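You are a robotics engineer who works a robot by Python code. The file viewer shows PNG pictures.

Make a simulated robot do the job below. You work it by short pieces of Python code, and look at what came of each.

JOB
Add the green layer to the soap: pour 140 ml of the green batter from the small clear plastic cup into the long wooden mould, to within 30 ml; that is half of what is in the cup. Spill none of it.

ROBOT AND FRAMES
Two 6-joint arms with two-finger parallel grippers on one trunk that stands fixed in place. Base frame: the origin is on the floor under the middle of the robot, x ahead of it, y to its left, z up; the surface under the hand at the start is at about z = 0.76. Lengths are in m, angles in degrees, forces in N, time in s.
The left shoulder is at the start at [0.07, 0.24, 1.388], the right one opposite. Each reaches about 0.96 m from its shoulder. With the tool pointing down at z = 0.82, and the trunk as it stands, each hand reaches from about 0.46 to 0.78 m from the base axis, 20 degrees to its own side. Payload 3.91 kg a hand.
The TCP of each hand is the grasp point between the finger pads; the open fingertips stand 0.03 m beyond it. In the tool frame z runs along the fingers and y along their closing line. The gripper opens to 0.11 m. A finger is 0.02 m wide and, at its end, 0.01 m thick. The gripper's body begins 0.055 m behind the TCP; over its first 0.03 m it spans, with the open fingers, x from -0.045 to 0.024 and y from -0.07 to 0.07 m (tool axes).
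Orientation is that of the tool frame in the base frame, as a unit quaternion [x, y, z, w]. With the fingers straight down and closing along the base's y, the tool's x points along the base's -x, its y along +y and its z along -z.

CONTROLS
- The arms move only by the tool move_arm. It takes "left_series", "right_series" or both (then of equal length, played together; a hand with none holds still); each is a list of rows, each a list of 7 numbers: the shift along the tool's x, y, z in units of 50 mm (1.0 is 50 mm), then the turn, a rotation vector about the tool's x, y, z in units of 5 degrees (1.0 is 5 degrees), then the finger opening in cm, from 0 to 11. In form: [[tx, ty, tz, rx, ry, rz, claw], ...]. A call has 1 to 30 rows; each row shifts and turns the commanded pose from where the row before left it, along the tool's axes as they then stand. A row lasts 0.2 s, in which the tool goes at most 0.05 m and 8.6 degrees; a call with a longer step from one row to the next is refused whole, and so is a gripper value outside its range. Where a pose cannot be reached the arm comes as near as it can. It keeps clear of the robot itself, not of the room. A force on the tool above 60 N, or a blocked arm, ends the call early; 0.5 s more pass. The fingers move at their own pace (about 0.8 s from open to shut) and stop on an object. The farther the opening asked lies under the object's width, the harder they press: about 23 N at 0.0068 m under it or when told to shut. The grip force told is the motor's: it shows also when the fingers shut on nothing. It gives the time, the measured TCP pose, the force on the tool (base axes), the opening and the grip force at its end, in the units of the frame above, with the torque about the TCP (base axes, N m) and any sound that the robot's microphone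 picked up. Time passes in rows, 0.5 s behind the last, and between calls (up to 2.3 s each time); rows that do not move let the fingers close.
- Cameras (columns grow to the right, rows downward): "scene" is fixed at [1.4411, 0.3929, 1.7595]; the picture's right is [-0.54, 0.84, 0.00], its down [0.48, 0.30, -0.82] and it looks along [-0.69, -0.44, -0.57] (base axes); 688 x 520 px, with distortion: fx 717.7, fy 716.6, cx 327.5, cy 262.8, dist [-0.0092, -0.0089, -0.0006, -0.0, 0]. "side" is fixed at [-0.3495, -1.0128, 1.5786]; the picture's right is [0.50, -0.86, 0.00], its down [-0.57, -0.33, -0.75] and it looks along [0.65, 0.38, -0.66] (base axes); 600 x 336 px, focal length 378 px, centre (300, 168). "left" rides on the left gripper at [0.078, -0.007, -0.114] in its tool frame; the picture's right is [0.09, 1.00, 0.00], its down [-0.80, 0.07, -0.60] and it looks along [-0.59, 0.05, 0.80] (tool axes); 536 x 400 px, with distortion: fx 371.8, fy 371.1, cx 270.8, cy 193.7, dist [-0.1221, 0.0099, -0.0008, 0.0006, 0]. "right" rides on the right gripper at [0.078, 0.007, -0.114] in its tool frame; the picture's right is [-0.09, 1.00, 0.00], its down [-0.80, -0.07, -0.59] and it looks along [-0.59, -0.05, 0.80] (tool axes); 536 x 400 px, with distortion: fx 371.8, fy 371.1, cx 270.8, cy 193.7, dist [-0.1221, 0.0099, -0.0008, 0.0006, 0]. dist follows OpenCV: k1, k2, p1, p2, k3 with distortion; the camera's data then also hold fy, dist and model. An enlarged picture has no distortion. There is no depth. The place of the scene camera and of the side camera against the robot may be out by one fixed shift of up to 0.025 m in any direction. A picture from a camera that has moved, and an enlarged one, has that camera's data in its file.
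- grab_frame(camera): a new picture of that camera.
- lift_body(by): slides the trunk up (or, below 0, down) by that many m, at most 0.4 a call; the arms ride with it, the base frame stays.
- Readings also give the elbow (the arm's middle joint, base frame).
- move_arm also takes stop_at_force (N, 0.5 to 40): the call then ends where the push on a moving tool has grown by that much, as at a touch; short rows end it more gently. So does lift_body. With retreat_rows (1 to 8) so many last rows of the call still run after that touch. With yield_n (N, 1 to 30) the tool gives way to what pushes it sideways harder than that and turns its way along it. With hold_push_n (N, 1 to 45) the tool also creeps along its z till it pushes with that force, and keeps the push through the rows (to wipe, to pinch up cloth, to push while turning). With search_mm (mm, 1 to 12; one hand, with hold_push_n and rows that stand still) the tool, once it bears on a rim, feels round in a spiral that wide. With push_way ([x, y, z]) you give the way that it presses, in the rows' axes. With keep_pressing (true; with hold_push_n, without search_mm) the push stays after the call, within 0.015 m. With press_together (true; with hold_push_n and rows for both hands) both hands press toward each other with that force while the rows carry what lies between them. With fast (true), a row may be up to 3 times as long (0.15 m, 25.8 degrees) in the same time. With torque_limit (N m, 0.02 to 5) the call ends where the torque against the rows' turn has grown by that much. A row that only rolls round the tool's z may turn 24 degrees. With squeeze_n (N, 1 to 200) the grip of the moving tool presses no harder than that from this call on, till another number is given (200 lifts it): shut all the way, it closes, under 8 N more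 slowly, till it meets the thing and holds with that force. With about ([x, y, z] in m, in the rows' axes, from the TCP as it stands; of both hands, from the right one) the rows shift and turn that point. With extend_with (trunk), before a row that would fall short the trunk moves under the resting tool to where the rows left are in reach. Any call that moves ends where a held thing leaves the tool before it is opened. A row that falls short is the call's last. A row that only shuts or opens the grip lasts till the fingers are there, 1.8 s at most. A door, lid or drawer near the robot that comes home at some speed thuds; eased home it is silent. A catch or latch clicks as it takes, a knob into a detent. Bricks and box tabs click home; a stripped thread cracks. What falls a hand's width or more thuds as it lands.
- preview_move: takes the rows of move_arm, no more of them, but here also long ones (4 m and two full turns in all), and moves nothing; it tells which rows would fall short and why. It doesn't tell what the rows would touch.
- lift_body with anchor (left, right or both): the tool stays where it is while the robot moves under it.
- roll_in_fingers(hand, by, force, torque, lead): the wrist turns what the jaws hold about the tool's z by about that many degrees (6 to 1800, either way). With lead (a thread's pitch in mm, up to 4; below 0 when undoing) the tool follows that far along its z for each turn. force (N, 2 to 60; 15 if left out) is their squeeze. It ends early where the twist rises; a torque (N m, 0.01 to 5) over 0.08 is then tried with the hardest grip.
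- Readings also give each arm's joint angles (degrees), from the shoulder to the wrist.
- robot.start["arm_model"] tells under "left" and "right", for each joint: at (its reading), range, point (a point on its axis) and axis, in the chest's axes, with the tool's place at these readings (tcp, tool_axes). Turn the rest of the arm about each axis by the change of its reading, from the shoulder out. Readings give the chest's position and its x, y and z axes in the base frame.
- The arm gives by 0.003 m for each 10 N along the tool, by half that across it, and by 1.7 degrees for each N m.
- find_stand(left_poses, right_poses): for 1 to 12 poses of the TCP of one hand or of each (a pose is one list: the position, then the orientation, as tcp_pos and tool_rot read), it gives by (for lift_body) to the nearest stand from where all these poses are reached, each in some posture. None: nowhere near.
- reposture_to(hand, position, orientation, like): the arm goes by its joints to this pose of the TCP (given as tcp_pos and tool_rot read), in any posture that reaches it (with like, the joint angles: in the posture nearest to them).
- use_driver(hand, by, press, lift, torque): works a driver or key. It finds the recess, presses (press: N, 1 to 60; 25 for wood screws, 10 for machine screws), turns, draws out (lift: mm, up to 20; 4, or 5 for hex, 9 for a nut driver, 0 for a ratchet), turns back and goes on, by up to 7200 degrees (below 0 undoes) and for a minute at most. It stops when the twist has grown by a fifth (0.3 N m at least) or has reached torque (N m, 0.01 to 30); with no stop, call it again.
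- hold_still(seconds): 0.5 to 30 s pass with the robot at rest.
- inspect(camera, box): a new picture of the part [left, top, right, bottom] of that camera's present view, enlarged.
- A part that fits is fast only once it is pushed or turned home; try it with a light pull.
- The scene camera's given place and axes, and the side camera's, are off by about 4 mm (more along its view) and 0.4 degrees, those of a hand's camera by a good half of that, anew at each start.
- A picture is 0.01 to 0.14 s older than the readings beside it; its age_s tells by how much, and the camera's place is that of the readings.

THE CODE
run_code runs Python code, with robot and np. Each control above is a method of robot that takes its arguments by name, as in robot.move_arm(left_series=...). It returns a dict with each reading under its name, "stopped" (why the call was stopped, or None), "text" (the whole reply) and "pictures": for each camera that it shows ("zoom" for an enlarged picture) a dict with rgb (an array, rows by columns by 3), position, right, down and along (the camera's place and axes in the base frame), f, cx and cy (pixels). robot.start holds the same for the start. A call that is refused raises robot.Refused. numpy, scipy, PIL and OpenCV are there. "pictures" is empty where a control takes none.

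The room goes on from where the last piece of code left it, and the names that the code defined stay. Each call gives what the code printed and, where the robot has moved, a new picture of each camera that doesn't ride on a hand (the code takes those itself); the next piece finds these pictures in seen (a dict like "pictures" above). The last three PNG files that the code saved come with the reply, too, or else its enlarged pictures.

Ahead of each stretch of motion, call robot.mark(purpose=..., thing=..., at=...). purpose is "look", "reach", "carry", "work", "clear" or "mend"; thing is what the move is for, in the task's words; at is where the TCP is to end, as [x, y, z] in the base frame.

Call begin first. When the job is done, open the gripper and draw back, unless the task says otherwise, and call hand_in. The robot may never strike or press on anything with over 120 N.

Request:
begin()

```text
The code runs in /workdir/runs/start0.
time: 0.0
left_tcp_pos: [0.7249, 0.2394, 0.9667]
left_tool_rot: [0.001, 1.0, 0.001, 0.0]
left_wrist_force: [-0.1, -0.9, 0.2]
left_wrist_torque: [-0.02, 0.01, 0.03]
left_grip_width: 0.1099
left_grasp_force: 0.1
left_joint angles: [43.1, 0.0, 0.0, 59.2, 0.1, -102.2, 0.0]
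left_elbow: [0.3648, 0.2385, 1.1024]
right_tcp_pos: [0.4765, -0.4904, 1.1899]
right_tool_rot: [0.0, 1.0, 0.0, 0.0]
right_wrist_force: [-0.3, -0.2, 0.1]
right_wrist_torque: [0.0, -0.01, 0.01]
right_grip_width: 0.1103
right_grasp_force: 0.1
right_joint angles: [-26.1, 124.6, 0.0, 110.6, -66.5, 53.6, -159.0]
right_elbow: [0.1893, -0.5762, 1.5874]
trunk travel left (down, up): [-0.883, 0.057]
chest position: [0.0055, -0.0012, 1.3881]
chest axes: [[1.0, 0.0002, -0.0032], [-0.0002, 1.0, 0.0013], [0.0032, -0.0013, 1.0]]
at 0 s; pictures: scene, side
```

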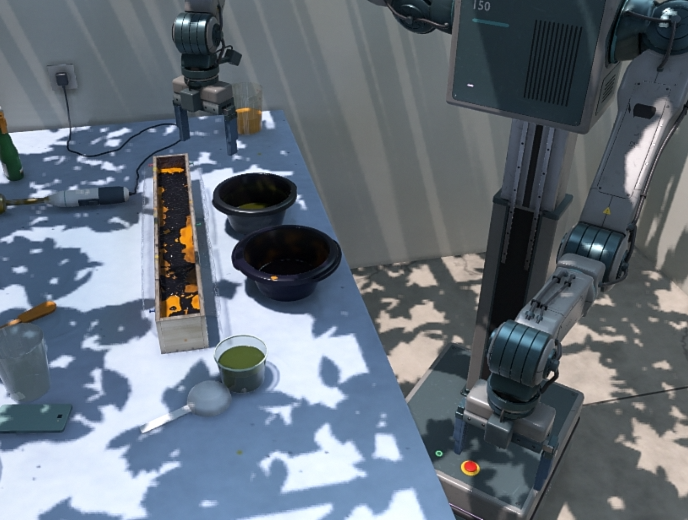

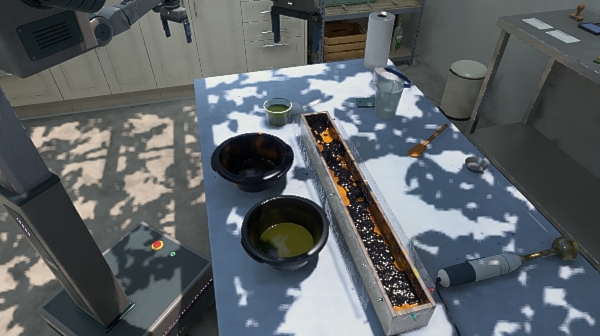

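```python
from PIL import Image
import cv2
print(robot.start.keys())
for k,v in robot.start.items():
    if k not in('pictures','text'): print(k,v)
for c,p in robot.start['pictures'].items():
    print(c,{k:v for k,v in p.items() if k!='rgb'})
z1=robot.inspect(camera='scene',box=[190,310,300,410])
z2=robot.inspect(camera='side',box=[245,85,315,135])
for z in (z1,z2):
    print(z['text']); print({k:v for k,v in z['pictures']['zoom'].items() if k!='rgb'}, z['pictures']['zoom']['rgb'].shape)
```

```text
dict_keys(['stopped', 'text', 'time', 'left_tcp_pos', 'left_tool_rot', 'left_wrist_force', 'left_wrist_torque', 'left_grip_width', 'left_grasp_force', 'left_joint angles', 'left_elbow', 'right_tcp_pos', 'right_tool_rot', 'right_wrist_force', 'right_wrist_torque', 'right_grip_width', 'right_grasp_force', 'right_joint angles', 'right_elbow', 'trunk travel left (down, up)', 'chest position', 'chest axes', 'pictures', 'arm_model'])
stopped None
time 0.0
left_tcp_pos [0.7249, 0.2394, 0.9667]
left_tool_rot [0.001, 1.0, 0.001, 0.0]
left_wrist_force [-0.1, -0.9, 0.2]
left_wrist_torque [-0.02, 0.01, 0.03]
left_grip_width 0.1099
left_grasp_force 0.1
left_joint angles [43.1, 0.0, 0.0, 59.2, 0.1, -102.2, 0.0]
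left_elbow [0.3648, 0.2385, 1.1024]
right_tcp_pos [0.4765, -0.4904, 1.1899]
right_tool_rot [0.0, 1.0, 0.0, 0.0]
right_wrist_force [-0.3, -0.2, 0.1]
right_wrist_torque [0.0, -0.01, 0.01]
right_grip_width 0.1103
right_grasp_force 0.1
right_joint angles [-26.1, 124.6, 0.0, 110.6, -66.5, 53.6, -159.0]
right_elbow [0.1893, -0.5762, 1.5874]
trunk travel left (down, up) [-0.883, 0.057]
chest position [0.0055, -0.0012, 1.3881]
chest axes [[1.0, 0.0002, -0.0032], [-0.0002, 1.0, 0.0013], [0.0032, -0.0013, 1.0]]
arm_model {'left': {'at': [43.09, 0.05, 0.0, 59.2, 0.05, -102.16, -0.02], 'range': [[-66.0, 170.0], [-23.0, 147.0], [0.0, 0.0], [2.0, 144.0], [-164.0, 164.0], [-115.0, 115.0], [-172.0, 172.0]], 'point': [[0.0655, 0.1676, 0.0007], [0.0655, 0.2418, 0.0006], [0.1499, 0.2418, -0.089], [0.3611, 0.2418, -0.2842], [0.4779, 0.2418, -0.2789], [0.717, 0.242, -0.226], [0.7173, 0.2419, -0.281]], 'axis': [[0.0, -1.0, 0.0013], [0.7281, 0.0009, 0.6854], [0.0, 0.0, 0.0], [0.0006, -1.0, 0.0007], [-0.9764, -0.0007, -0.216], [0.0004, -1.0, 0.0015], [-0.0055, 0.0015, 1.0]], 'slides': [False, False, False, False, False, False, False], 'tcp': [0.718, 0.2417, -0.416], 'tool_axes': [[-1.0, 0.0, -0.0055], [0.0, 1.0, -0.0015], [0.0055, -0.0015, -1.0]]}, 'right': {'at': [-26.13, 124.62, 0.0, 110.57, -66.49, 53.61, -158.96], 'range': [[-66.0, 170.0], [-23.0, 147.0], [0.0, 0.0], [2.0, 144.0], [-164.0, 164.0], [-115.0, 115.0], [-172.0, 172.0]], 'point': [[0.0655, -0.164, 0.0011], [0.0655, -0.2382, 0.0012], [0.0961, -0.3394, 0.0642], [0.1854, -0.5754, 0.2024], [0.2833, -0.5575, 0.141], [0.468, -0.4869, -0.0033], [0.4684, -0.487, -0.0583]], 'axis': [[0.0, -1.0, 0.0013], [-0.8992, 0.0006, 0.4375], [0.0, 0.0, 0.0], [0.36, 0.5691, 0.7392], [0.7545, 0.2884, -0.5895], [-0.3595, 0.9331, -0.0036], [0.0057, -0.0017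, -1.0]], 'slides': [False, False, False, False, False, False, False], 'tcp': [0.4691, -0.4873, -0.1933], 'tool_axes': [[-1.0, -0.0005, -0.0057], [-0.0005, 1.0, -0.0017], [0.0057, -0.0017, -1.0]]}}
scene {'position': array([1.4411, 0.3929, 1.7595]), 'right': array([-0.5361,  0.8442,  0.    ]), 'down': array([ 0.4796,  0.3045, -0.823 ]), 'along': array([-0.6947, -0.4412, -0.5681]), 'f': 717.7, 'cx': 327.5, 'cy': 262.8, 'fy': 716.6, 'dist': array([-0.0092, -0.0089, -0.0006, -0.    ,  0.    ]), 'model': 'radial', 'age_s': 0.043}
right {'position': array([ 0.4003, -0.484 ,  1.3029]), 'right': array([ 8.830e-02,  9.961e-01, -9.000e-04]), 'down': array([ 0.8011, -0.0704,  0.5943]), 'along': array([ 0.592 , -0.0533, -0.8042]), 'f': 371.8, 'cx': 270.8, 'cy': 193.7, 'fy': 371.1, 'dist': array([-0.1221,  0.0099, -0.0008,  0.0006,  0.    ]), 'model': 'radial', 'age_s': 0.047}
left {'position': array([0.646 , 0.2323, 1.0813]), 'right': array([-8.710e-02,  9.962e-01, -2.000e-04]), 'down': array([0.8005, 0.0701, 0.5951]), 'along': array([ 0.5929,  0.0516, -0.8036]), 'f': 371.8, 'cx': 270.8, 'cy': 193.7, 'fy': 371.1, 'dist': array([-0.1221,  0.0099, -0.0008,  0.0006,  0.    ]), 'model': 'radial', 'age_s': 0.032}
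side {'position': array([-0.3495, -1.0128,  1.5786]), 'right': array([ 0.5042, -0.8636,  0.    ]), 'down': array([-0.5701, -0.3329, -0.7511]), 'along': array([ 0.6486,  0.3787, -0.6602]), 'f': 377.8, 'cx': 300.0, 'cy': 168.0, 'age_s': 0.038}
5.14 times; it has an f, cx and cy of its own
{'position': array([1.4411, 0.3929, 1.7595]), 'right': array([-0.5361,  0.8442,  0.    ]), 'down': array([ 0.4796,  0.3045, -0.823 ]), 'along': array([-0.6947, -0.4412, -0.5681]), 'f': 3691.6, 'cx': 768.6, 'cy': -243.5, 'age_s': 0.043} (516, 688, 3)
6.72 times; it has an f, cx and cy of its own
{'position': array([-0.3495, -1.0128,  1.5786]), 'right': array([ 0.5042, -0.8636,  0.    ]), 'down': array([-0.5701, -0.3329, -0.7511]), 'along': array([ 0.6486,  0.3787, -0.6602]), 'f': 2539.0, 'cx': 434.4, 'cy': 557.8, 'age_s': 0.038} (336, 600, 3)
at 0 s; pictures: 002_zoom.png, 003_zoom.png
```

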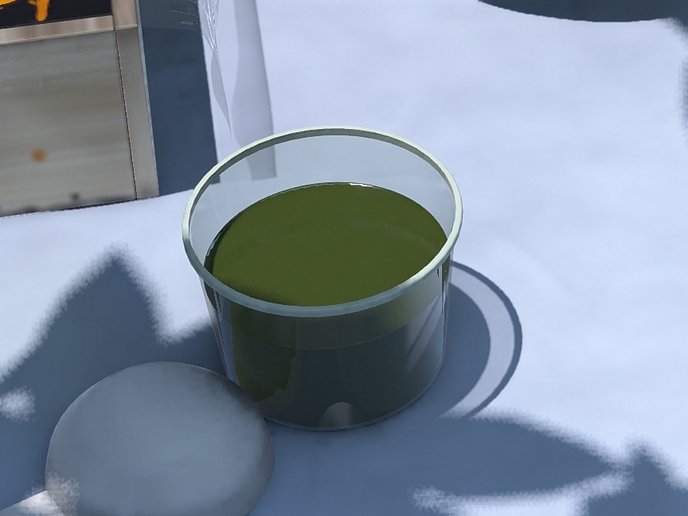

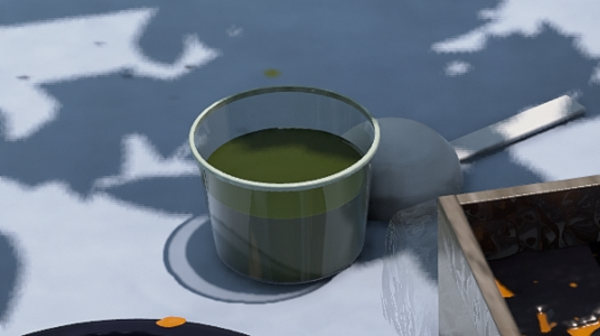

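```python
from scipy.spatial.transform import Rotation as Rot
from scipy.optimize import least_squares
def ray(p,u,v):
    fy=p.get('fy',p['f'])
    if 'dist' in p:
        K=np.array([[p['f'],0,p['cx']],[0,fy,p['cy']],[0,0,1]])
        x,y=cv2.undistortPoints(np.array([[[u,v]]],float),K,np.array(p['dist'],float))[0,0]
    else: x,y=(u-p['cx'])/p['f'],(v-p['cy'])/fy
    d=np.array(p['right'])*x+np.array(p['down'])*y+np.array(p['along'])
    return np.array(p['position'],float),d/np.linalg.norm(d)
def onz(p,u,v,z):
    o,d=ray(p,u,v); return o+d*(z-o[2])/d[2]
def proj(p,P):
    P=np.atleast_2d(P)-np.array(p['position'])
    c=np.stack([P@p['right'],P@p['down'],P@p['along']],1)
    x,y=c[:,0]/c[:,2],c[:,1]/c[:,2]
    if 'dist' in p:
        k1,k2,p1,p2,k3=p['dist']; r2=x*x+y*y; s=1+k1*r2+k2*r2**2+k3*r2**3
        x,y=x*s+2*p1*x*y+p2*(r2+2*x*x),y*s+p1*(r2+2*y*y)+2*p2*x*y
    return np.stack([p['cx']+p['f']*x,p['cy']+p.get('fy',p['f'])*y],1)
def tri(obs):
    A=np.zeros((3,3));b=np.zeros(3);R=[]
    for p,u,v in obs:
        o,d=ray(p,u,v);M=np.eye(3)-np.outer(d,d);A+=M;b+=M@o;R.append((o,M))
    X=np.linalg.solve(A,b)
    return X,[np.linalg.norm(M@(X-o)) for o,M in R]
Z1=z1['pictures']['zoom'];Z2=z2['pictures']['zoom']
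print('rim',tri([(Z1,323,221),(Z2,285,139)]))
S=robot.start['pictures']
for c in ('left','right'):
    Image.fromarray(S[c]['rgb']).resize((1072,800)).save(f'{c}0.png')
z3=robot.inspect(camera='scene',box=[110,140,330,370])
Z3=z3['pictures']['zoom']
Image.fromarray(Z3['rgb']).save('z3.png')
```

```text
rim (array([ 0.65047367, -0.32117   ,  0.82094132]), [np.float64(0.010139360712700697), np.float64(0.010139360712700898)])
at 0 s; pictures: left0.png, right0.png, z3.png
```

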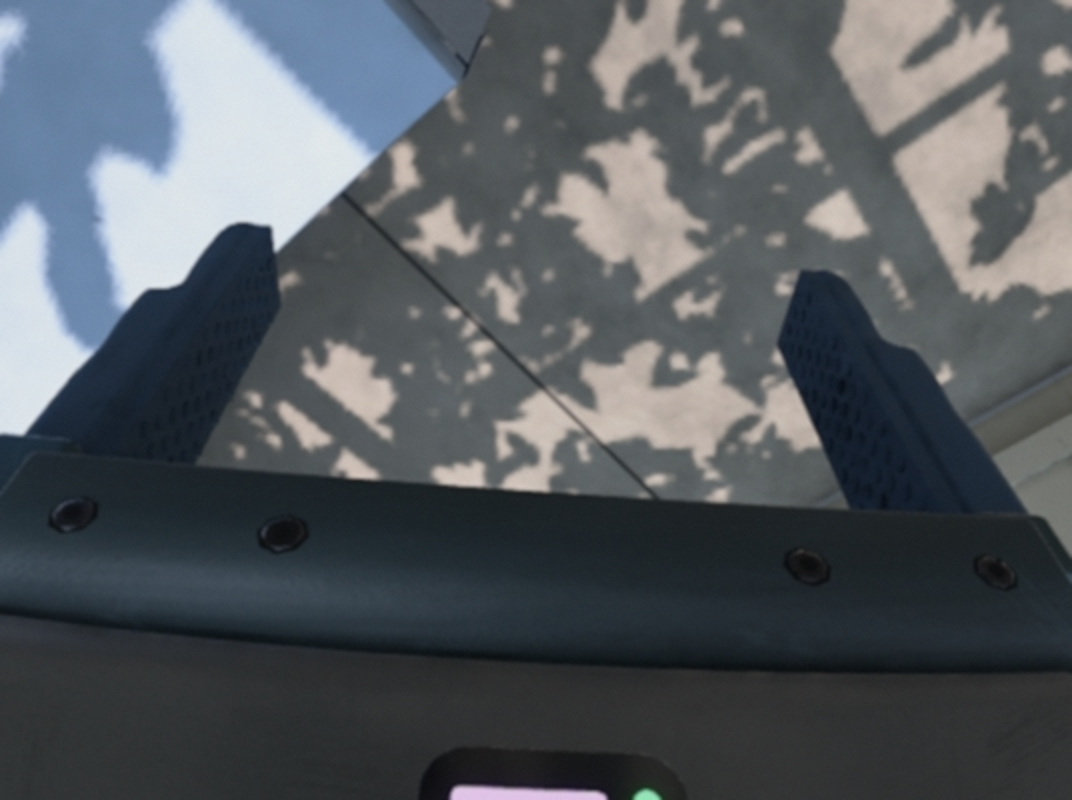

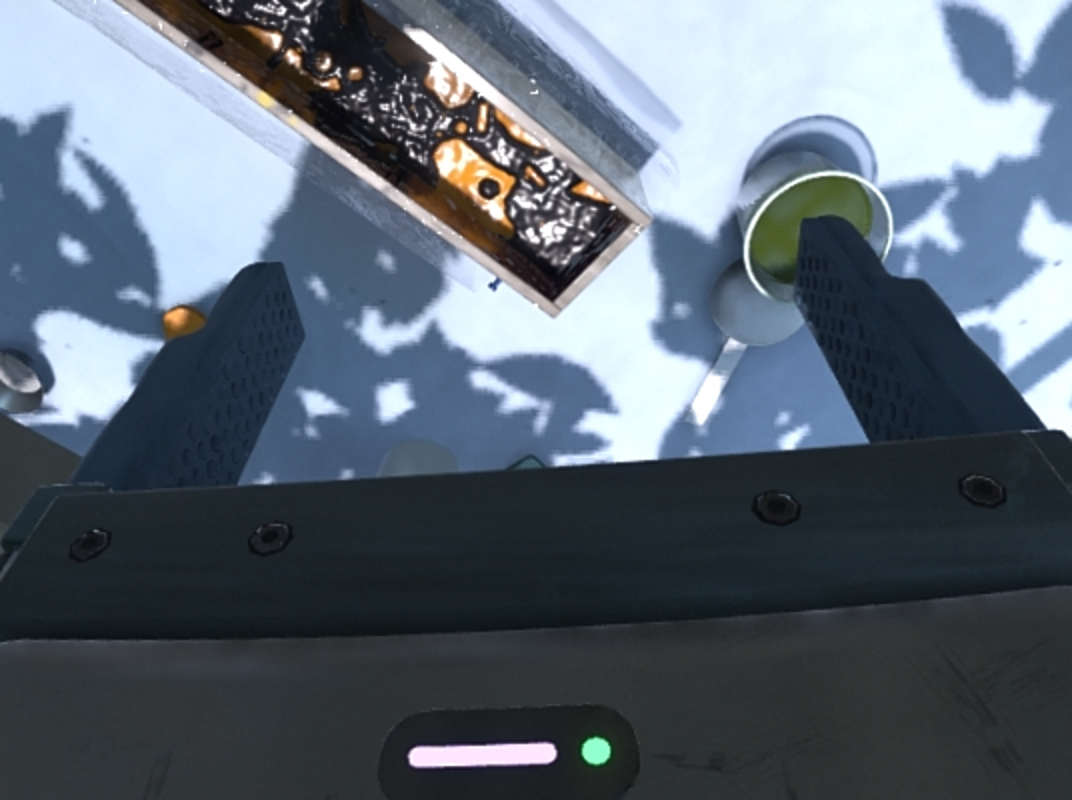

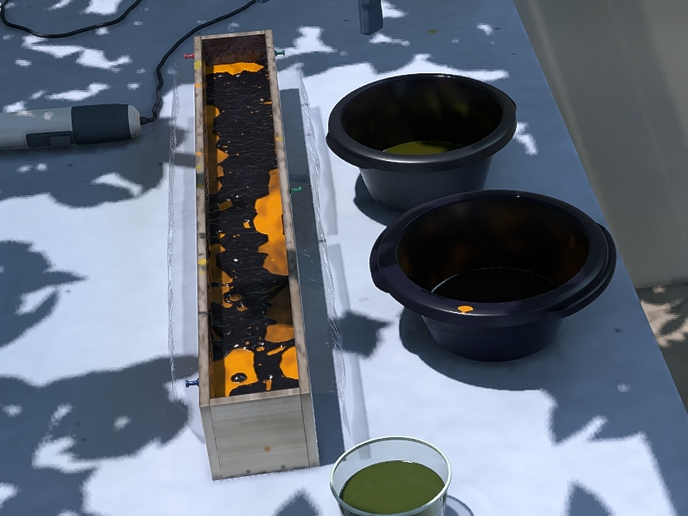

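```python
def zoom(cam,box,name=None):
    z=robot.inspect(camera=cam,box=box)['pictures']['zoom']
    if name: Image.fromarray(z['rgb']).save(name+'.png')
    return z
R1=zoom('right',[350,45,470,175],'R1')
R2=zoom('right',[230,70,350,170],'R2')
D1=zoom('side',[285,100,365,160],'D1')
print(R1['rgb'].shape)
```

```text
(396, 536, 3)
at 0 s; pictures: R1.png, R2.png, D1.png
```

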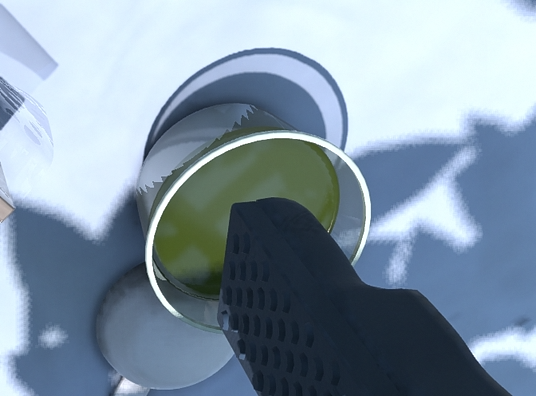

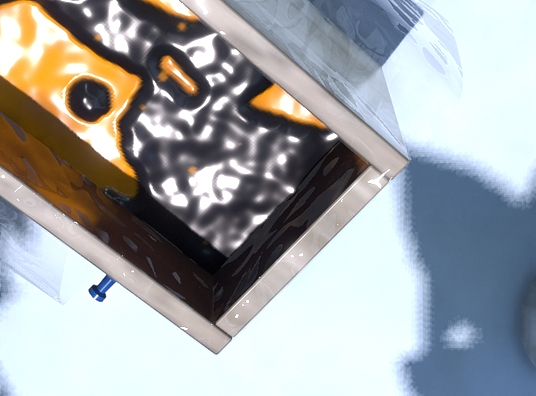

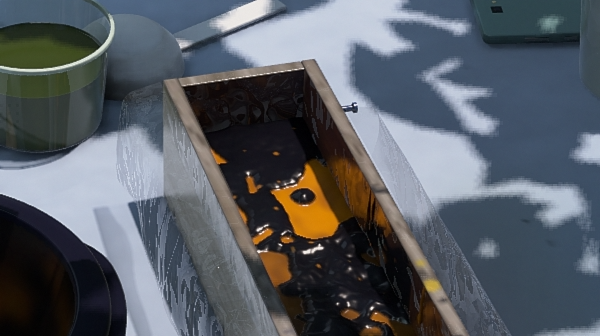

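```python
C1=zoom('scene',[140,290,230,360],'C1')
C2=zoom('scene',[130,140,220,200],'C2')
D2=zoom('side',[365,280,455,336],'D2')
```

```text
at 0 s; pictures: C1.png, C2.png, D2.png
```

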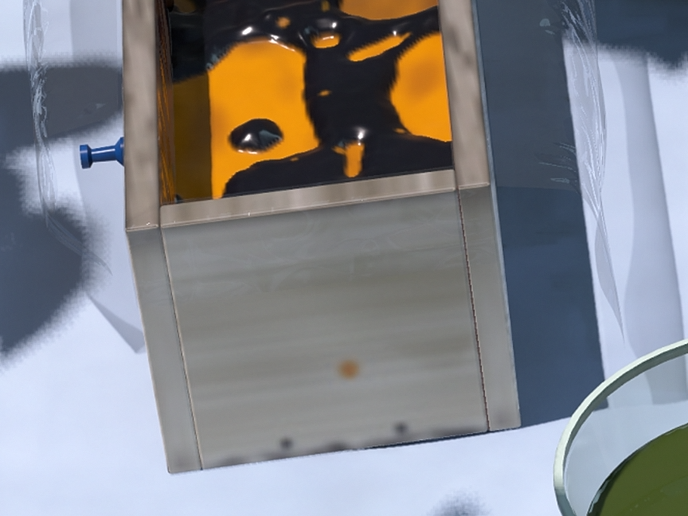

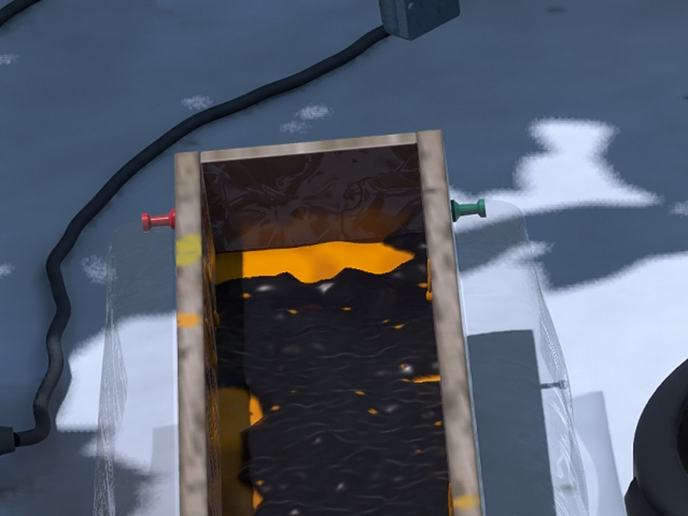

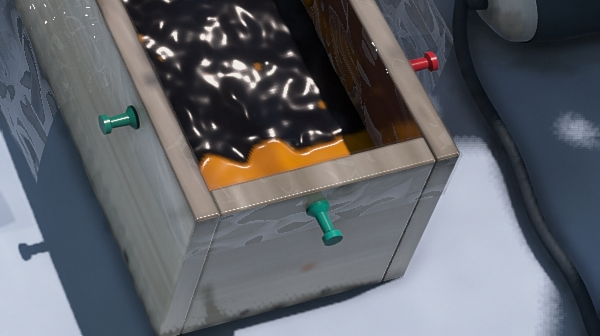

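```python
F1=zoom('scene',[160,95,260,170])
F2=zoom('scene',[445,410,565,500])
F3=zoom('side',[150,0,300,60])
def tips(pos,rot,w):
    R=Rot.from_quat(rot).as_matrix()
    return np.array([np.array(pos)+R@np.array([sx*.01,sy*(w/2+t),.03]) for sy in(-1,1) for sx,t in((-1,0),(1,0),(1,.01),(-1,.01))])
st=robot.start
TR=tips(st['right_tcp_pos'],st['right_tool_rot'],.11);TL=tips(st['left_tcp_pos'],st['left_tool_rot'],.11)
def draw(p,pts,name,sc=1,r=2):
    im=p['rgb'].copy()
    if sc!=1: im=cv2.resize(im,None,fx=sc,fy=sc,interpolation=cv2.INTER_CUBIC)
    cols=[(255,0,0),(0,255,255),(255,0,255),(255,255,0),(0,255,0)]
    if not isinstance(pts,list): pts=[pts]
    for i,P in enumerate(pts):
        for u,v in proj(p,P):
            if abs(u)<5000 and abs(v)<5000: cv2.circle(im,(int(round((u+.5)*sc-.5)),int(round((v+.5)*sc-.5))),r,cols[i%5],-1)
    Image.fromarray(im).save(name+'.png')
draw(F1,TR,'F1');draw(F2,TL,'F2');draw(F3,[TR,TL],'F3',2)
print(proj(F1,TR).round(),proj(F2,TL).round(),proj(F3,TR).round(),proj(F3,TL).round())
```

```text
[[177. 285.]
 [223. 260.]
 [197. 253.]
 [150. 277.]
 [476. 375.]
 [521. 348.]
 [549. 357.]
 [504. 383.]] [[120. 230.]
 [151. 179.]
 [115. 163.]
 [ 84. 213.]
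 [536. 418.]
 [563. 362.]
 [603. 380.]
 [576. 436.]] [[627. 190.]
 [612. 201.]
 [625. 204.]
 [640. 193.]
 [488. 156.]
 [471. 166.]
 [459. 163.]
 [475. 153.]] [[134. 161.]
 [120. 168.]
 [128. 170.]
 [141. 163.]
 [ 58. 140.]
 [ 44. 146.]
 [ 37. 144.]
 [ 51. 138.]]
at 0 s; pictures: F1.png, F2.png, F3.png
```

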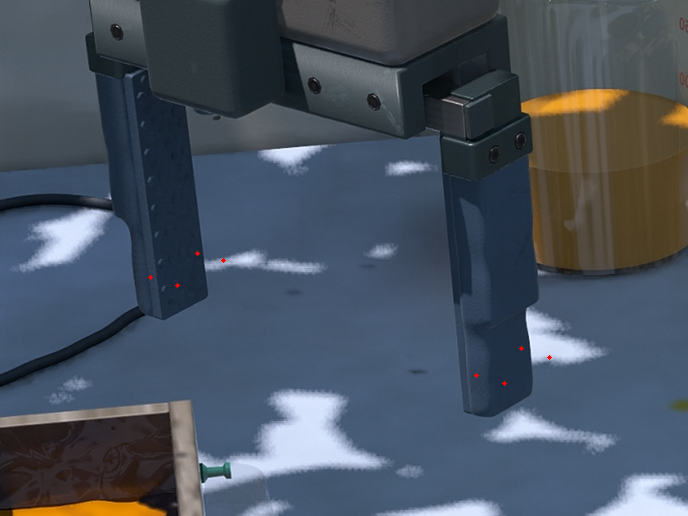

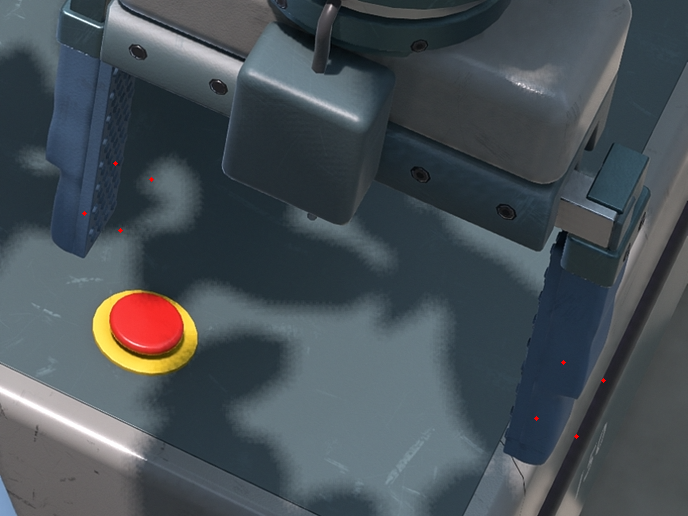

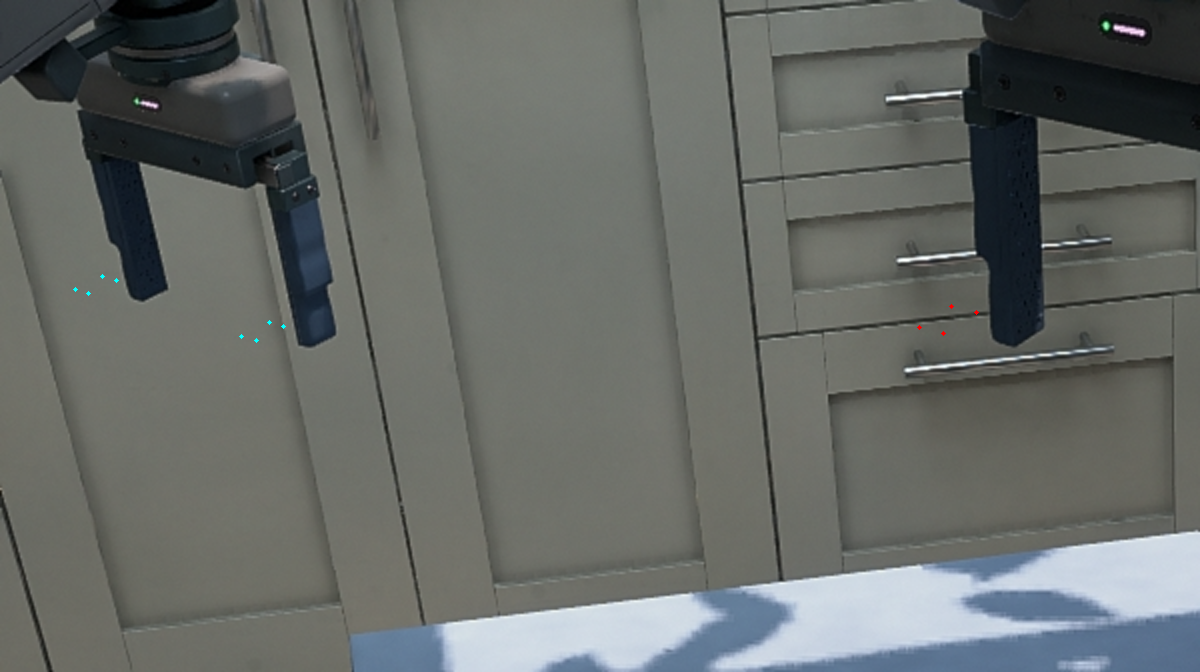

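```python
known=[('scene',F1,TR[0],(162,320)),('scene',F1,TR[1],(207,297)),('scene',F1,TR[4],(464,411)),
('scene',F2,TL[0],(83,258)),('scene',F2,TL[4],(503,451)),
('side',F3,TL[1],(149.5,172)),('side',F3,TL[4],(83.5,145)),('side',F3,TL[5],(71.5,150.5)),('side',F3,TR[4],(521.5,164.5)),('side',F3,TR[5],(506.5,173.5))]
feat={'A':[('scene',C1,126,229),('right',R2,217,353),('side',D1,314,59)],
'B':[('scene',C1,490,184),('right',R2,410,160),('side',D1,164,80)],
'C':[('scene',C2,175,153),('side',D2,460,153)],
'D':[('scene',C2,441,129),('side',D2,196,219)],
'blue':[('scene',C1,86,156),('right',R2,96,294),('side',D1,355,107)],
'red':[('scene',C2,146,222),('side',D2,432,61)],
'green':[('scene',C2,482,208),('side',D2,105,124)],
'rim':[('scene',Z1,323,221),('side',Z2,285,139)]}
cams=['scene','side','right']
def corr(p,c):
    q=dict(p);R=Rot.from_rotvec(c[3:]).as_matrix()
    q['position']=np.array(p['position'])+c[:3]
    for k in('right','down','along'): q[k]=R@np.array(p[k])
    return q
names=list(feat)
X0=np.array([tri([o[1:] for o in feat[n]])[0] for n in names])
def res(x):
    cc={c:x[6*i:6*i+6] for i,c in enumerate(cams)};X=x[18:].reshape(-1,3);r=[]
    for c,p,P,uv in known:
        d=np.linalg.norm(P-p['position']); r+=list((proj(corr(p,cc[c]),P)[0]-uv)/p['f']*d/.001)
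    for n,P in zip(names,X):
        for c,p,u,v in feat[n]:
            d=np.linalg.norm(P-p['position']); r+=list((proj(corr(p,cc[c]),P)[0]-(u,v))/p['f']*d/.0007)
    for c in cams[:2]: r+=list(cc[c][:3]/.015)+list(cc[c][3:]/np.radians(.4))
    r+=list(cc['right'][:3]/.002)+list(cc['right'][3:]/np.radians(.25))
    return np.array(r)
sol=least_squares(res,np.r_[np.zeros(18),X0.ravel()])
CC={c:sol.x[6*i:6*i+6] for i,c in enumerate(cams)}
np.set_printoptions(precision=4,suppress=True,linewidth=150)
for c in cams: print(c,CC[c][:3],np.degrees(CC[c][3:]))
PT=dict(zip(names,sol.x[18:].reshape(-1,3)))
for n in names: print(n,PT[n])
print(sol.fun.round(1))
for n,(p,c,u,v) in {'A':(C1,'scene',169,473),'B':(C1,'scene',520,428),'C':(D2,'side',403,277)}.items():
    o,d=ray(corr(p,CC[c]),u,v); t=((PT[n]-o)[:2]@d[:2])/(d[:2]@d[:2]); print(n,'bottom',o+t*d)
```

```text
scene [-0.0066  0.0129  0.0053] [-0.2504  0.1227  0.3401]
side [-0.0114  0.0151  0.0104] [0.149  0.3211 0.1392]
right [ 0.0001 -0.0001 -0.0004] [ 0.0348  0.0194 -0.0791]
A [ 0.6736 -0.4999  0.8494]
B [ 0.6044 -0.4292  0.8494]
C [ 0.1258 -1.0378  0.8516]
D [ 0.0565 -0.9669  0.8518]
blue [ 0.6491 -0.5414  0.8413]
red [ 0.1619 -1.0196  0.843 ]
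green [ 0.081  -0.9262  0.8397]
rim [ 0.6387 -0.3101  0.8288]
[ 0.5  0.3  0.9 -0.2 -1.3 -0.1  1.1  0.5 -0.7 -0.3 -1.7  0.4  1.6 -0.7 -0.2  0.5  0.6 -0.7  0.   0.4  0.6  0.2 -0.3  0.2  0.3 -0.1 -0.1 -0.2 -0.1
  0.4 -0.4  0.3  0.2  0.1  0.2 -0.1 -0.2 -0.  -0.2  0.1 -0.5 -0.1  0.4 -0.6  0.  -0.2 -0.2 -0.1 -0.2  0.1  0.   0.   0.  -0.  -0.1 -0.  -0.1  0.
 -0.4  0.9  0.4 -0.6  0.3  0.9 -0.8  1.   0.7  0.4  0.8  0.3  0.1 -0.  -0.2  0.1  0.1 -0.3]
A bottom [ 0.674  -0.5002  0.7605]
B bottom [ 0.6046 -0.4294  0.7596]
C bottom [ 0.1258 -1.0378  0.7602]
at 0 s; pictures: none, as the robot has not moved
```

```python
def cz(cam,box): return corr(zoom(cam,box),CC[cam]) if cam in('scene','side') else zoom(cam,box)
K1=cz('scene',[200,325,285,400]);K2=cz('side',[255,92,305,130])
Image.fromarray(K1['rgb']).resize((1376,1032),Image.BICUBIC).save('K1.png')
Image.fromarray(K2['rgb']).resize((1200,672),Image.BICUBIC).save('K2.png')
print(K1['rgb'].shape,K2['rgb'].shape)
```

```text
(516, 688, 3) (336, 600, 3)
at 0 s; pictures: K1.png, K2.png
```

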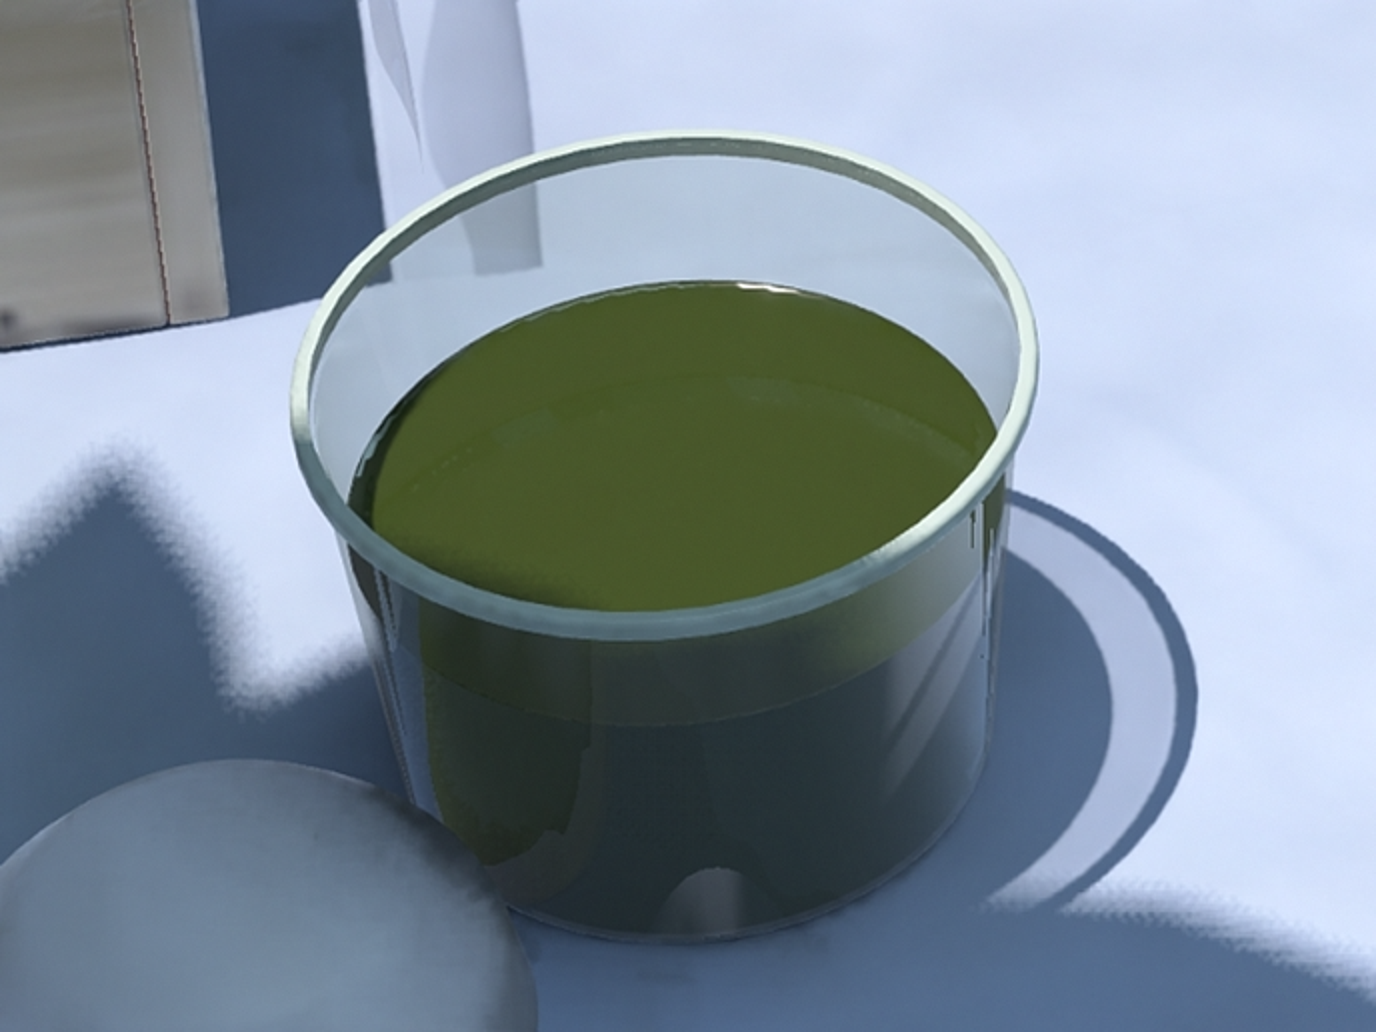

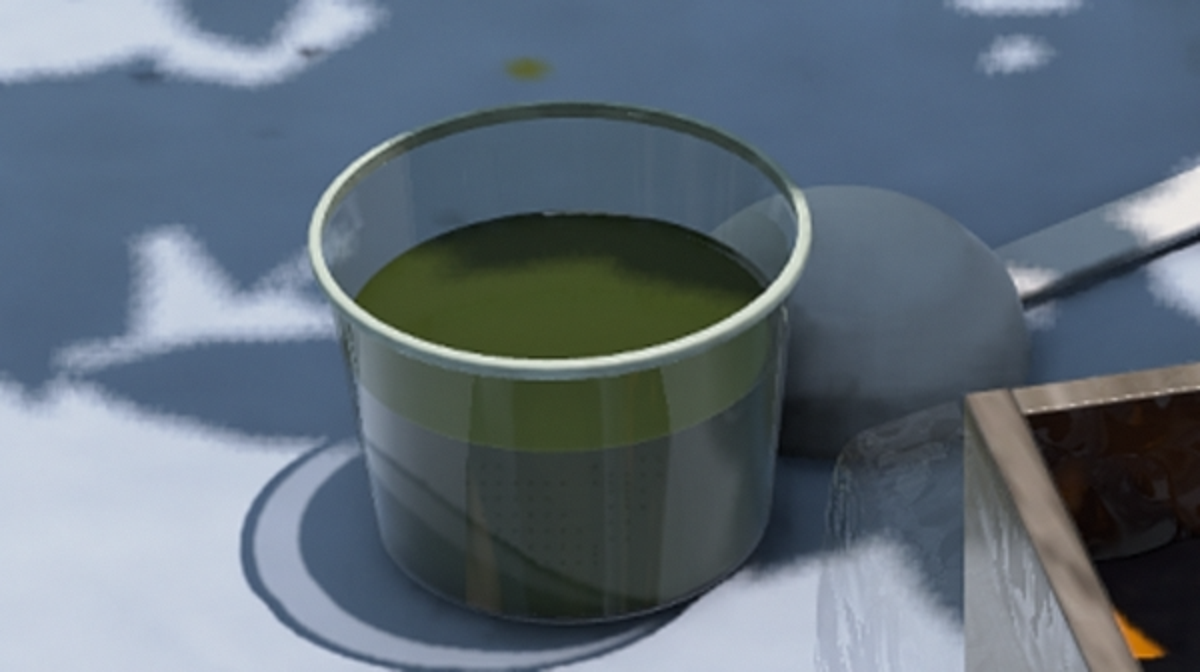

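```python
def h2(pts): return [((u+.5)/2-.5,(v+.5)/2-.5) for u,v in pts]
rim_o=[(K1,h2([(291,410),(1039,350),(700,129),(640,641),(400,220),(900,168),(900,570),(400,583),(520,160),(1000,474)])),(K2,h2([(308,240),(812,228),(570,101),(560,380),(400,136),(740,145),(400,350),(740,334)]))]
rim_i=[(K1,h2([(309,410),(1021,350),(700,155),(640,612)])),(K2,h2([(322,240),(798,228),(570,117),(560,359)]))]
liq=[(K1,h2([(700,281),(500,326),(400,402),(900,327),(980,408),(349,500),(660,727),(500,703),(800,703),(900,657)])),(K2,h2([(560,212),(440,235),(700,233),(360,293),(765,280),(560,452),(440,434),(700,424)]))]
base=[(K1,h2([(690,943),(560,928),(800,923),(900,872),(970,795)])),(K2,h2([(570,625),(470,610),(400,567),(680,606),(750,560)]))]
def fitc(obs,z=None,c=None):
    def r(x):
        zz=x[2] if z is None else z; cc=x[:2] if c is None else c
        return [np.linalg.norm(onz(p,u,v,zz)[:2]-cc)-x[3] for p,pts in obs for u,v in pts]
    s=least_squares(r,[.64,-.31,.81,.04]); return s.x,np.abs(s.fun).max()
print('rim out',fitc(rim_o));print('rim in',fitc(rim_i));print('liq',fitc(liq));print('base',fitc(base,z=.7605))
SC=corr(S['scene'],CC['scene']);SD=corr(S['side'],CC['side'])
# top-down ortho of table at z
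def ortho(p,z,x0=-.1,x1=1.2,y0=-1.15,y1=.35,s=700):
    xs=np.linspace(x1,x0,int((x1-x0)*s));ys=np.linspace(y1,y0,int((y1-y0)*s))
    Xg,Yg=np.meshgrid(xs,ys,indexing='ij')
    uv=proj(p,np.stack([Xg.ravel(),Yg.ravel(),np.full(Xg.size,z)],1)).reshape(*Xg.shape,2).astype(np.float32)
    im=cv2.remap(p['rgb'],uv[...,0],uv[...,1],cv2.INTER_CUBIC)
    for x in np.arange(np.ceil(x0*10)/10,x1,.1):
        r=int((x1-x)*s);cv2.line(im,(0,r),(im.shape[1],r),(255,0,0),1);cv2.putText(im,f'{x:.1f}',(2,r-2),0,.45,(255,255,0),1)
    for y in np.arange(np.ceil(y0*10)/10,y1,.1):
        c=int((y1-y)*s);cv2.line(im,(c,0),(c,im.shape[0]),(255,0,0),1);cv2.putText(im,f'{y:.1f}',(c+2,12),0,.45,(255,255,0),1)
    return im
Image.fromarray(ortho(SC,.76)).save('o1.png');Image.fromarray(ortho(SD,.76)).save('o2.png')
print('bowl1',tri([(SC,287,252),(SD,252,158)]),'bowl2',tri([(SC,255,192),(SD,285,229)]))
print('scoop',tri([(SC,209,396),(K2,850/2,330/2)]))
```

```text
rim out (array([ 0.6385, -0.31  ,  0.8302,  0.0538]), np.float64(0.0017904037998471983))
rim in (array([ 0.6389, -0.3098,  0.8304,  0.0491]), np.float64(0.0017590489597139741))
liq (array([ 0.6389, -0.3099,  0.8072,  0.047 ]), np.float64(0.0007986486294112027))
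base (array([ 0.6388, -0.3104,  0.8058,  0.0425]), np.float64(0.00021948406275380805))
bowl1 (array([ 0.3239, -0.4222,  0.8498]), [np.float64(0.0004446734967211682), np.float64(0.0004446734967212006)]) bowl2 (array([ 0.1388, -0.6571,  0.8524]), [np.float64(0.0003944578418133668), np.float64(0.0003944578418134092)])
scoop (array([ 0.7194, -0.3309,  0.7683]), [np.float64(0.0006703326648964591), np.float64(0.000670332664896174)])
at 0 s; pictures: o1.png, o2.png
```

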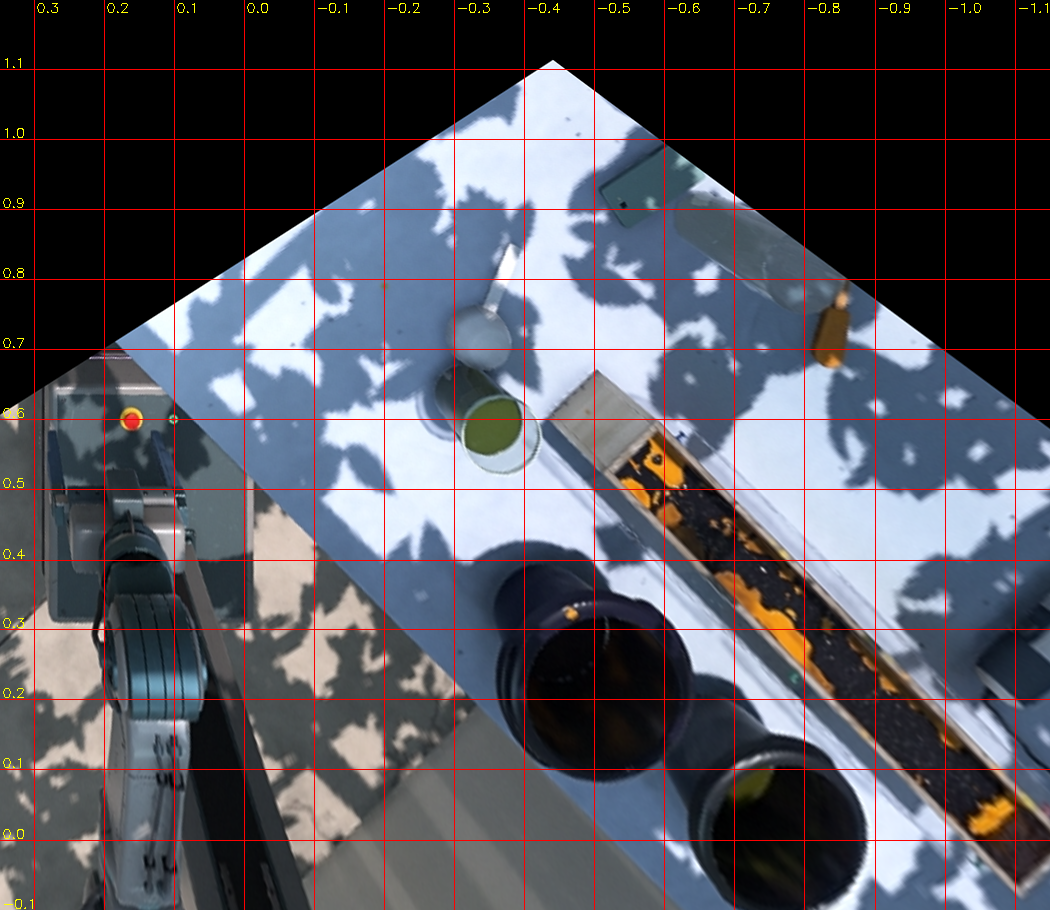

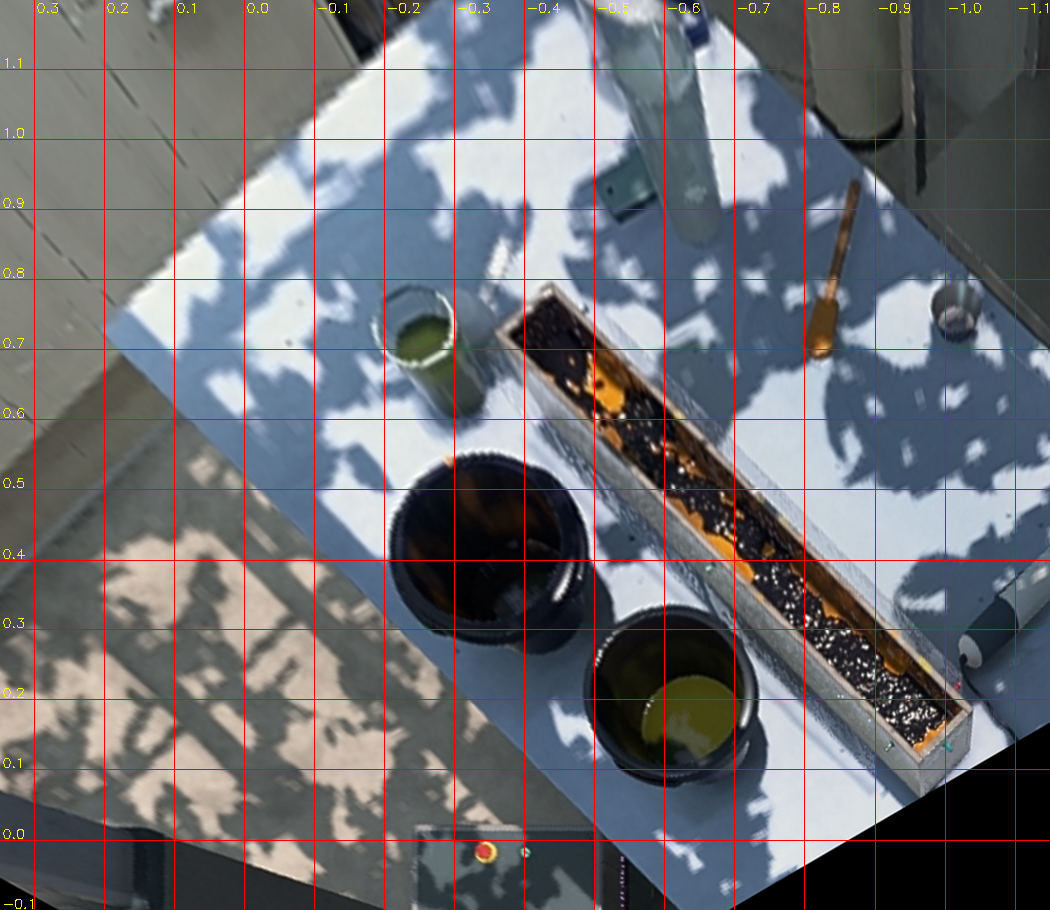

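```python
from scipy.optimize import brentq
rb,rt,H=.0415,.050,.070
def vol(th,head=0,rb=rb,rt=rt,H=H):
    # volume kept at tilt th (deg) with surface 'head' above the lip
    t=np.radians(th);z=(np.arange(400)+.5)/400*H;r=rb+(rt-rb)*z/H
    x0=rt-((H-z)*np.cos(t)+head)/max(np.sin(t),1e-9);a=np.clip(x0/r,-1,1)
    return (r*r*(np.arccos(a)-a*np.sqrt(1-a*a))).sum()*H/400*1e6
print('start',vol(0,-(.832-.8072)))
for th in range(20,66,3): print(th,round(vol(th)),round(vol(th,.002)),round(vol(th,.004)))
AM=st['arm_model']['right']
def fk(q,chest=np.array(st['chest position']),full=False):
    R=np.eye(3);t=np.zeros(3);pts=[]
    for i in range(7):
        p=np.array(AM['point'][i]);pts.append(R@p+t)
        if i==2: continue
        a=np.array(AM['axis'][i]);a/=np.linalg.norm(a)
        Ri=Rot.from_rotvec(a*np.radians(q[i]-AM['at'][i])).as_matrix()
        t=t+R@(p-Ri@p);R=R@Ri
    CA=np.array(st['chest axes']).T
    P=CA@(R@np.array(AM['tcp'])+t)+chest;RR=CA@R@np.array(AM['tool_axes']).T
    return (P,RR,np.array(pts)@CA.T+chest) if full else (P,RR)
q0=np.array(st['right_joint angles']);print(fk(q0))
idx=[0,1,3,4,5,6];lo=np.array(AM['range'])[idx,0];hi=np.array(AM['range'])[idx,1]
def ik(P,R,qi,chest=np.array(st['chest position'])):
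    def r(x):
        q=np.zeros(7);q[idx]=x;p,RR=fk(q,chest);return np.r_[(p-P)*10,Rot.from_matrix(RR@R.T).as_rotvec()]
    s=least_squares(r,np.clip(np.array(qi)[idx],lo+.1,hi-.1),bounds=(lo,hi),max_nfev=60);q=np.zeros(7);q[idx]=s.x;return q,np.linalg.norm(s.fun)
M0=(PT['A']+PT['B'])/2;M1=(PT['C']+PT['D'])/2
U=M1-M0;U[2]=0;U/=np.linalg.norm(U);N=np.array([-U[1],U[0],0]);UP=np.array([0,0,1.]);print(M0,U,N)
CUP=np.array([.6388,-.310,.76])
def toolR(yaw,pitch,camup):
    h=np.array([np.cos(np.radians(yaw)),np.sin(np.radians(yaw)),0]);p=np.radians(pitch)
    z=h*np.cos(p)-UP*np.sin(p);x=(h*np.sin(p)+UP*np.cos(p))*(1 if camup else -1)
    return np.stack([x,np.cross(z,x),z],1)
rng=np.random.default_rng(0)
def allik(P,R,n=14):
    out=[]
    for k in range(n):
        qi=np.zeros(7);qi[idx]=rng.uniform(lo,hi)
        q,e=ik(P,R,q0 if k==0 else qi)
        if e<1e-3 and not any(np.abs(q-o).max()<2 for o in out): out.append(q)
    return out
for camup in(0,1):
  for pitch in(25,45):
    R=toolR(-45.5,pitch,camup);P=CUP+UP*.042-R[:,2]*.015
    print(camup,pitch,[o.round() for o in allik(P,R)])
print([o.round() for o in allik(*fk(q0))])
```

```text
start 277.9827361267314
20 328 343 358
23 307 322 337
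26 286 301 317
29 264 280 295
32 242 258 274
35 218 235 251
38 194 210 227
41 170 186 202
44 147 162 178
47 126 141 156
50 108 121 135
53 91 103 117
56 76 87 100
59 62 73 85
62 50 60 71
65 39 48 58
(array([ 0.474 , -0.488 ,  1.1927]), array([[-1.    , -0.0017,  0.0029],
       [-0.0017,  1.    ,  0.    ],
       [-0.0029,  0.    , -1.    ]]))
[ 0.639  -0.4645  0.8494] [-0.7136 -0.7006  0.    ] [ 0.7006 -0.7136  0.    ]
0 25 [array([ 10.,  -6.,   0.,  66., 106.,  47., -95.]), array([ 10.,  -6.,   0.,  66., -74., -47.,  85.])]
0 45 [array([ 13.,  -4.,   0.,  73., -41., -57.,  59.])]
1 25 [array([ 10.,  -6.,   0.,  66., 106.,  47.,  85.]), array([ 10.,  -6.,   0.,  66., -74., -47., -95.])]
1 45 [array([  13.,   -4.,    0.,   73.,  -41.,  -57., -121.]), array([ 13.,  -4.,   0.,  73., 139.,  57.,  59.])]
[array([ -26.,  125.,    0.,  111.,  -66.,   54., -159.]), array([-26., 125.,   0., 111., 114., -54.,  21.])]
at 0 s; pictures: none, as the robot has not moved
```

```python
HG,DG=.036,.017
def cup_pose(lip,D,th):
    Rt=Rot.from_rotvec(np.cross(UP,D)*np.radians(th)).as_matrix()
    return lip-Rt@(D*.052+UP*.072),Rt   # base centre, rotation
def tcp_of(basec,Rt,Rg): return basec+Rt@(UP*HG-Rg[:,2]*DG),Rt@Rg
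for camup,yaw,pitch,sg in[(0,0,40,-1),(0,5,45,-1),(1,0,40,-1),(1,-10,40,-1),(1,10,40,-1),(1,-85,40,1),(0,-85,40,1),(1,-75,35,1)]:
    Rg=toolR(yaw,pitch,camup);P,_=tcp_of(CUP,np.eye(3),Rg)
    print('---',camup,yaw,pitch,sg)
    for q in allik(P-Rg[:,2]*.10,Rg,8):
        path=np.array([fk(q0+(q-q0)*s)[0] for s in np.linspace(0,1,21)]);line=np.linspace(path[0],path[-1],21)
        print(' pre',q.round(),'dev',np.linalg.norm(path-line,axis=1).max().round(2),'minz',path[:,2].min().round(2))
        q,e=ik(P,Rg,q);out=[q.round()]
        lip=M0+U*.14+UP*.075
        for th in(0,25,50):
            q,e=ik(*tcp_of(*cup_pose(lip,U*sg,th),Rg),q);out.append(q.round() if e<1e-3 else None)
        print('    ',*out)
G1=cz('scene',[130,360,260,450]);G2=cz('side',[270,90,330,130])
```

```text
--- 0 0 40 -1
 pre [ -7.  11.   0. 101.   9. -44.   3.] dev 0.16 minz 0.87
     [  5.   8.   0.  79.  10. -34.  -3.] [-19.  55.   0.  88.  59. -20.  -4.] [-15.  56.   0.  97.  33. -49.   8.] [ -2.  46.   0.  99.  15. -81.  -7.]
--- 0 5 45 -1
 pre [ -4.  14.   0. 101.  16. -52.  -3.] dev 0.18 minz 0.88
     [  6.  10.   0.  79.  17. -41. -10.] [-18.  56.   0.  87.  69. -27. -16.] [-11.  56.   0.  95.  40. -56.  -1.] [  2.  44.   0.  97.  17. -87. -14.]
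--- 1 0 40 -1
--- 1 -10 40 -1
 pre [  -6.    5.    0.  101.   -7.  -46. -165.] dev 0.15 minz 0.87
     [   5.    5.    0.   79.   -7.  -35. -164.] [ -19.   52.    0.   92.   30.  -24. -152.] [ -14.   52.    0.   99.   20.  -54. -160.] None
--- 1 10 40 -1
 pre [  -6.   17.    0.   99. -155.   43.  -11.] dev 0.13 minz 0.87
     [   5.   11.    0.   78. -152.   35.  -22.] [-18.  56.   0.  84. -90.  23. -40.] [ -14.   59.    0.   94. -132.   47.   -8.] [  -1.   49.    0.   97. -154.   81.  -15.]
--- 1 -85 40 1
 pre [ 27. -15.   0.  58. -64. -89. -84.] dev 0.37 minz 0.86
     [ 29.  -7.   0.  46. -58. -81. -78.] [ 16.  15.   0.  77. -35. -86. -99.] [ 12.  23.   0.  90. -10. -83. -88.] [  4.  35.   0.  98.  14. -68. -71.]
 pre [ 27. -15.   0.  58. 116.  89.  96.] dev 0.35 minz 0.87
     [ 29.  -7.   0.  46. 122.  81. 102.] [ 16.  15.   0.  77. 145.  87.  81.] None None
--- 0 -85 40 1
 pre [ 27. -15.   0.  57. -64. -89.  96.] dev 0.37 minz 0.86
     [ 29.  -7.   0.  46. -58. -81. 102.] [ 16.  15.   0.  77. -35. -86.  81.] [ 12.  23.   0.  90. -10. -83.  92.] [  4.  35.   0.  98.  14. -68. 109.]
--- 1 -75 35 1
 pre [ 20. -17.   0.  64. 108.  81.  90.] dev 0.31 minz 0.86
     [ 24.  -8.   0.  51. 115.  74.  97.] [ 12.  15.   0.  81. 141.  78.  77.] [  7.  22.   0.  92. 163.  74.  89.] None
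 pre [ 20. -17.   0.  64. -72. -81. -90.] dev 0.32 minz 0.86
     [ 24.  -8.   0.  51. -65. -74. -83.] [  12.   15.    0.   81.  -39.  -78. -103.] [  7.  22.   0.  92. -17. -74. -91.] [  1.  33.   0.  99.   3. -61. -73.]
at 0 s; pictures: 016_zoom.png, 017_zoom.png
```

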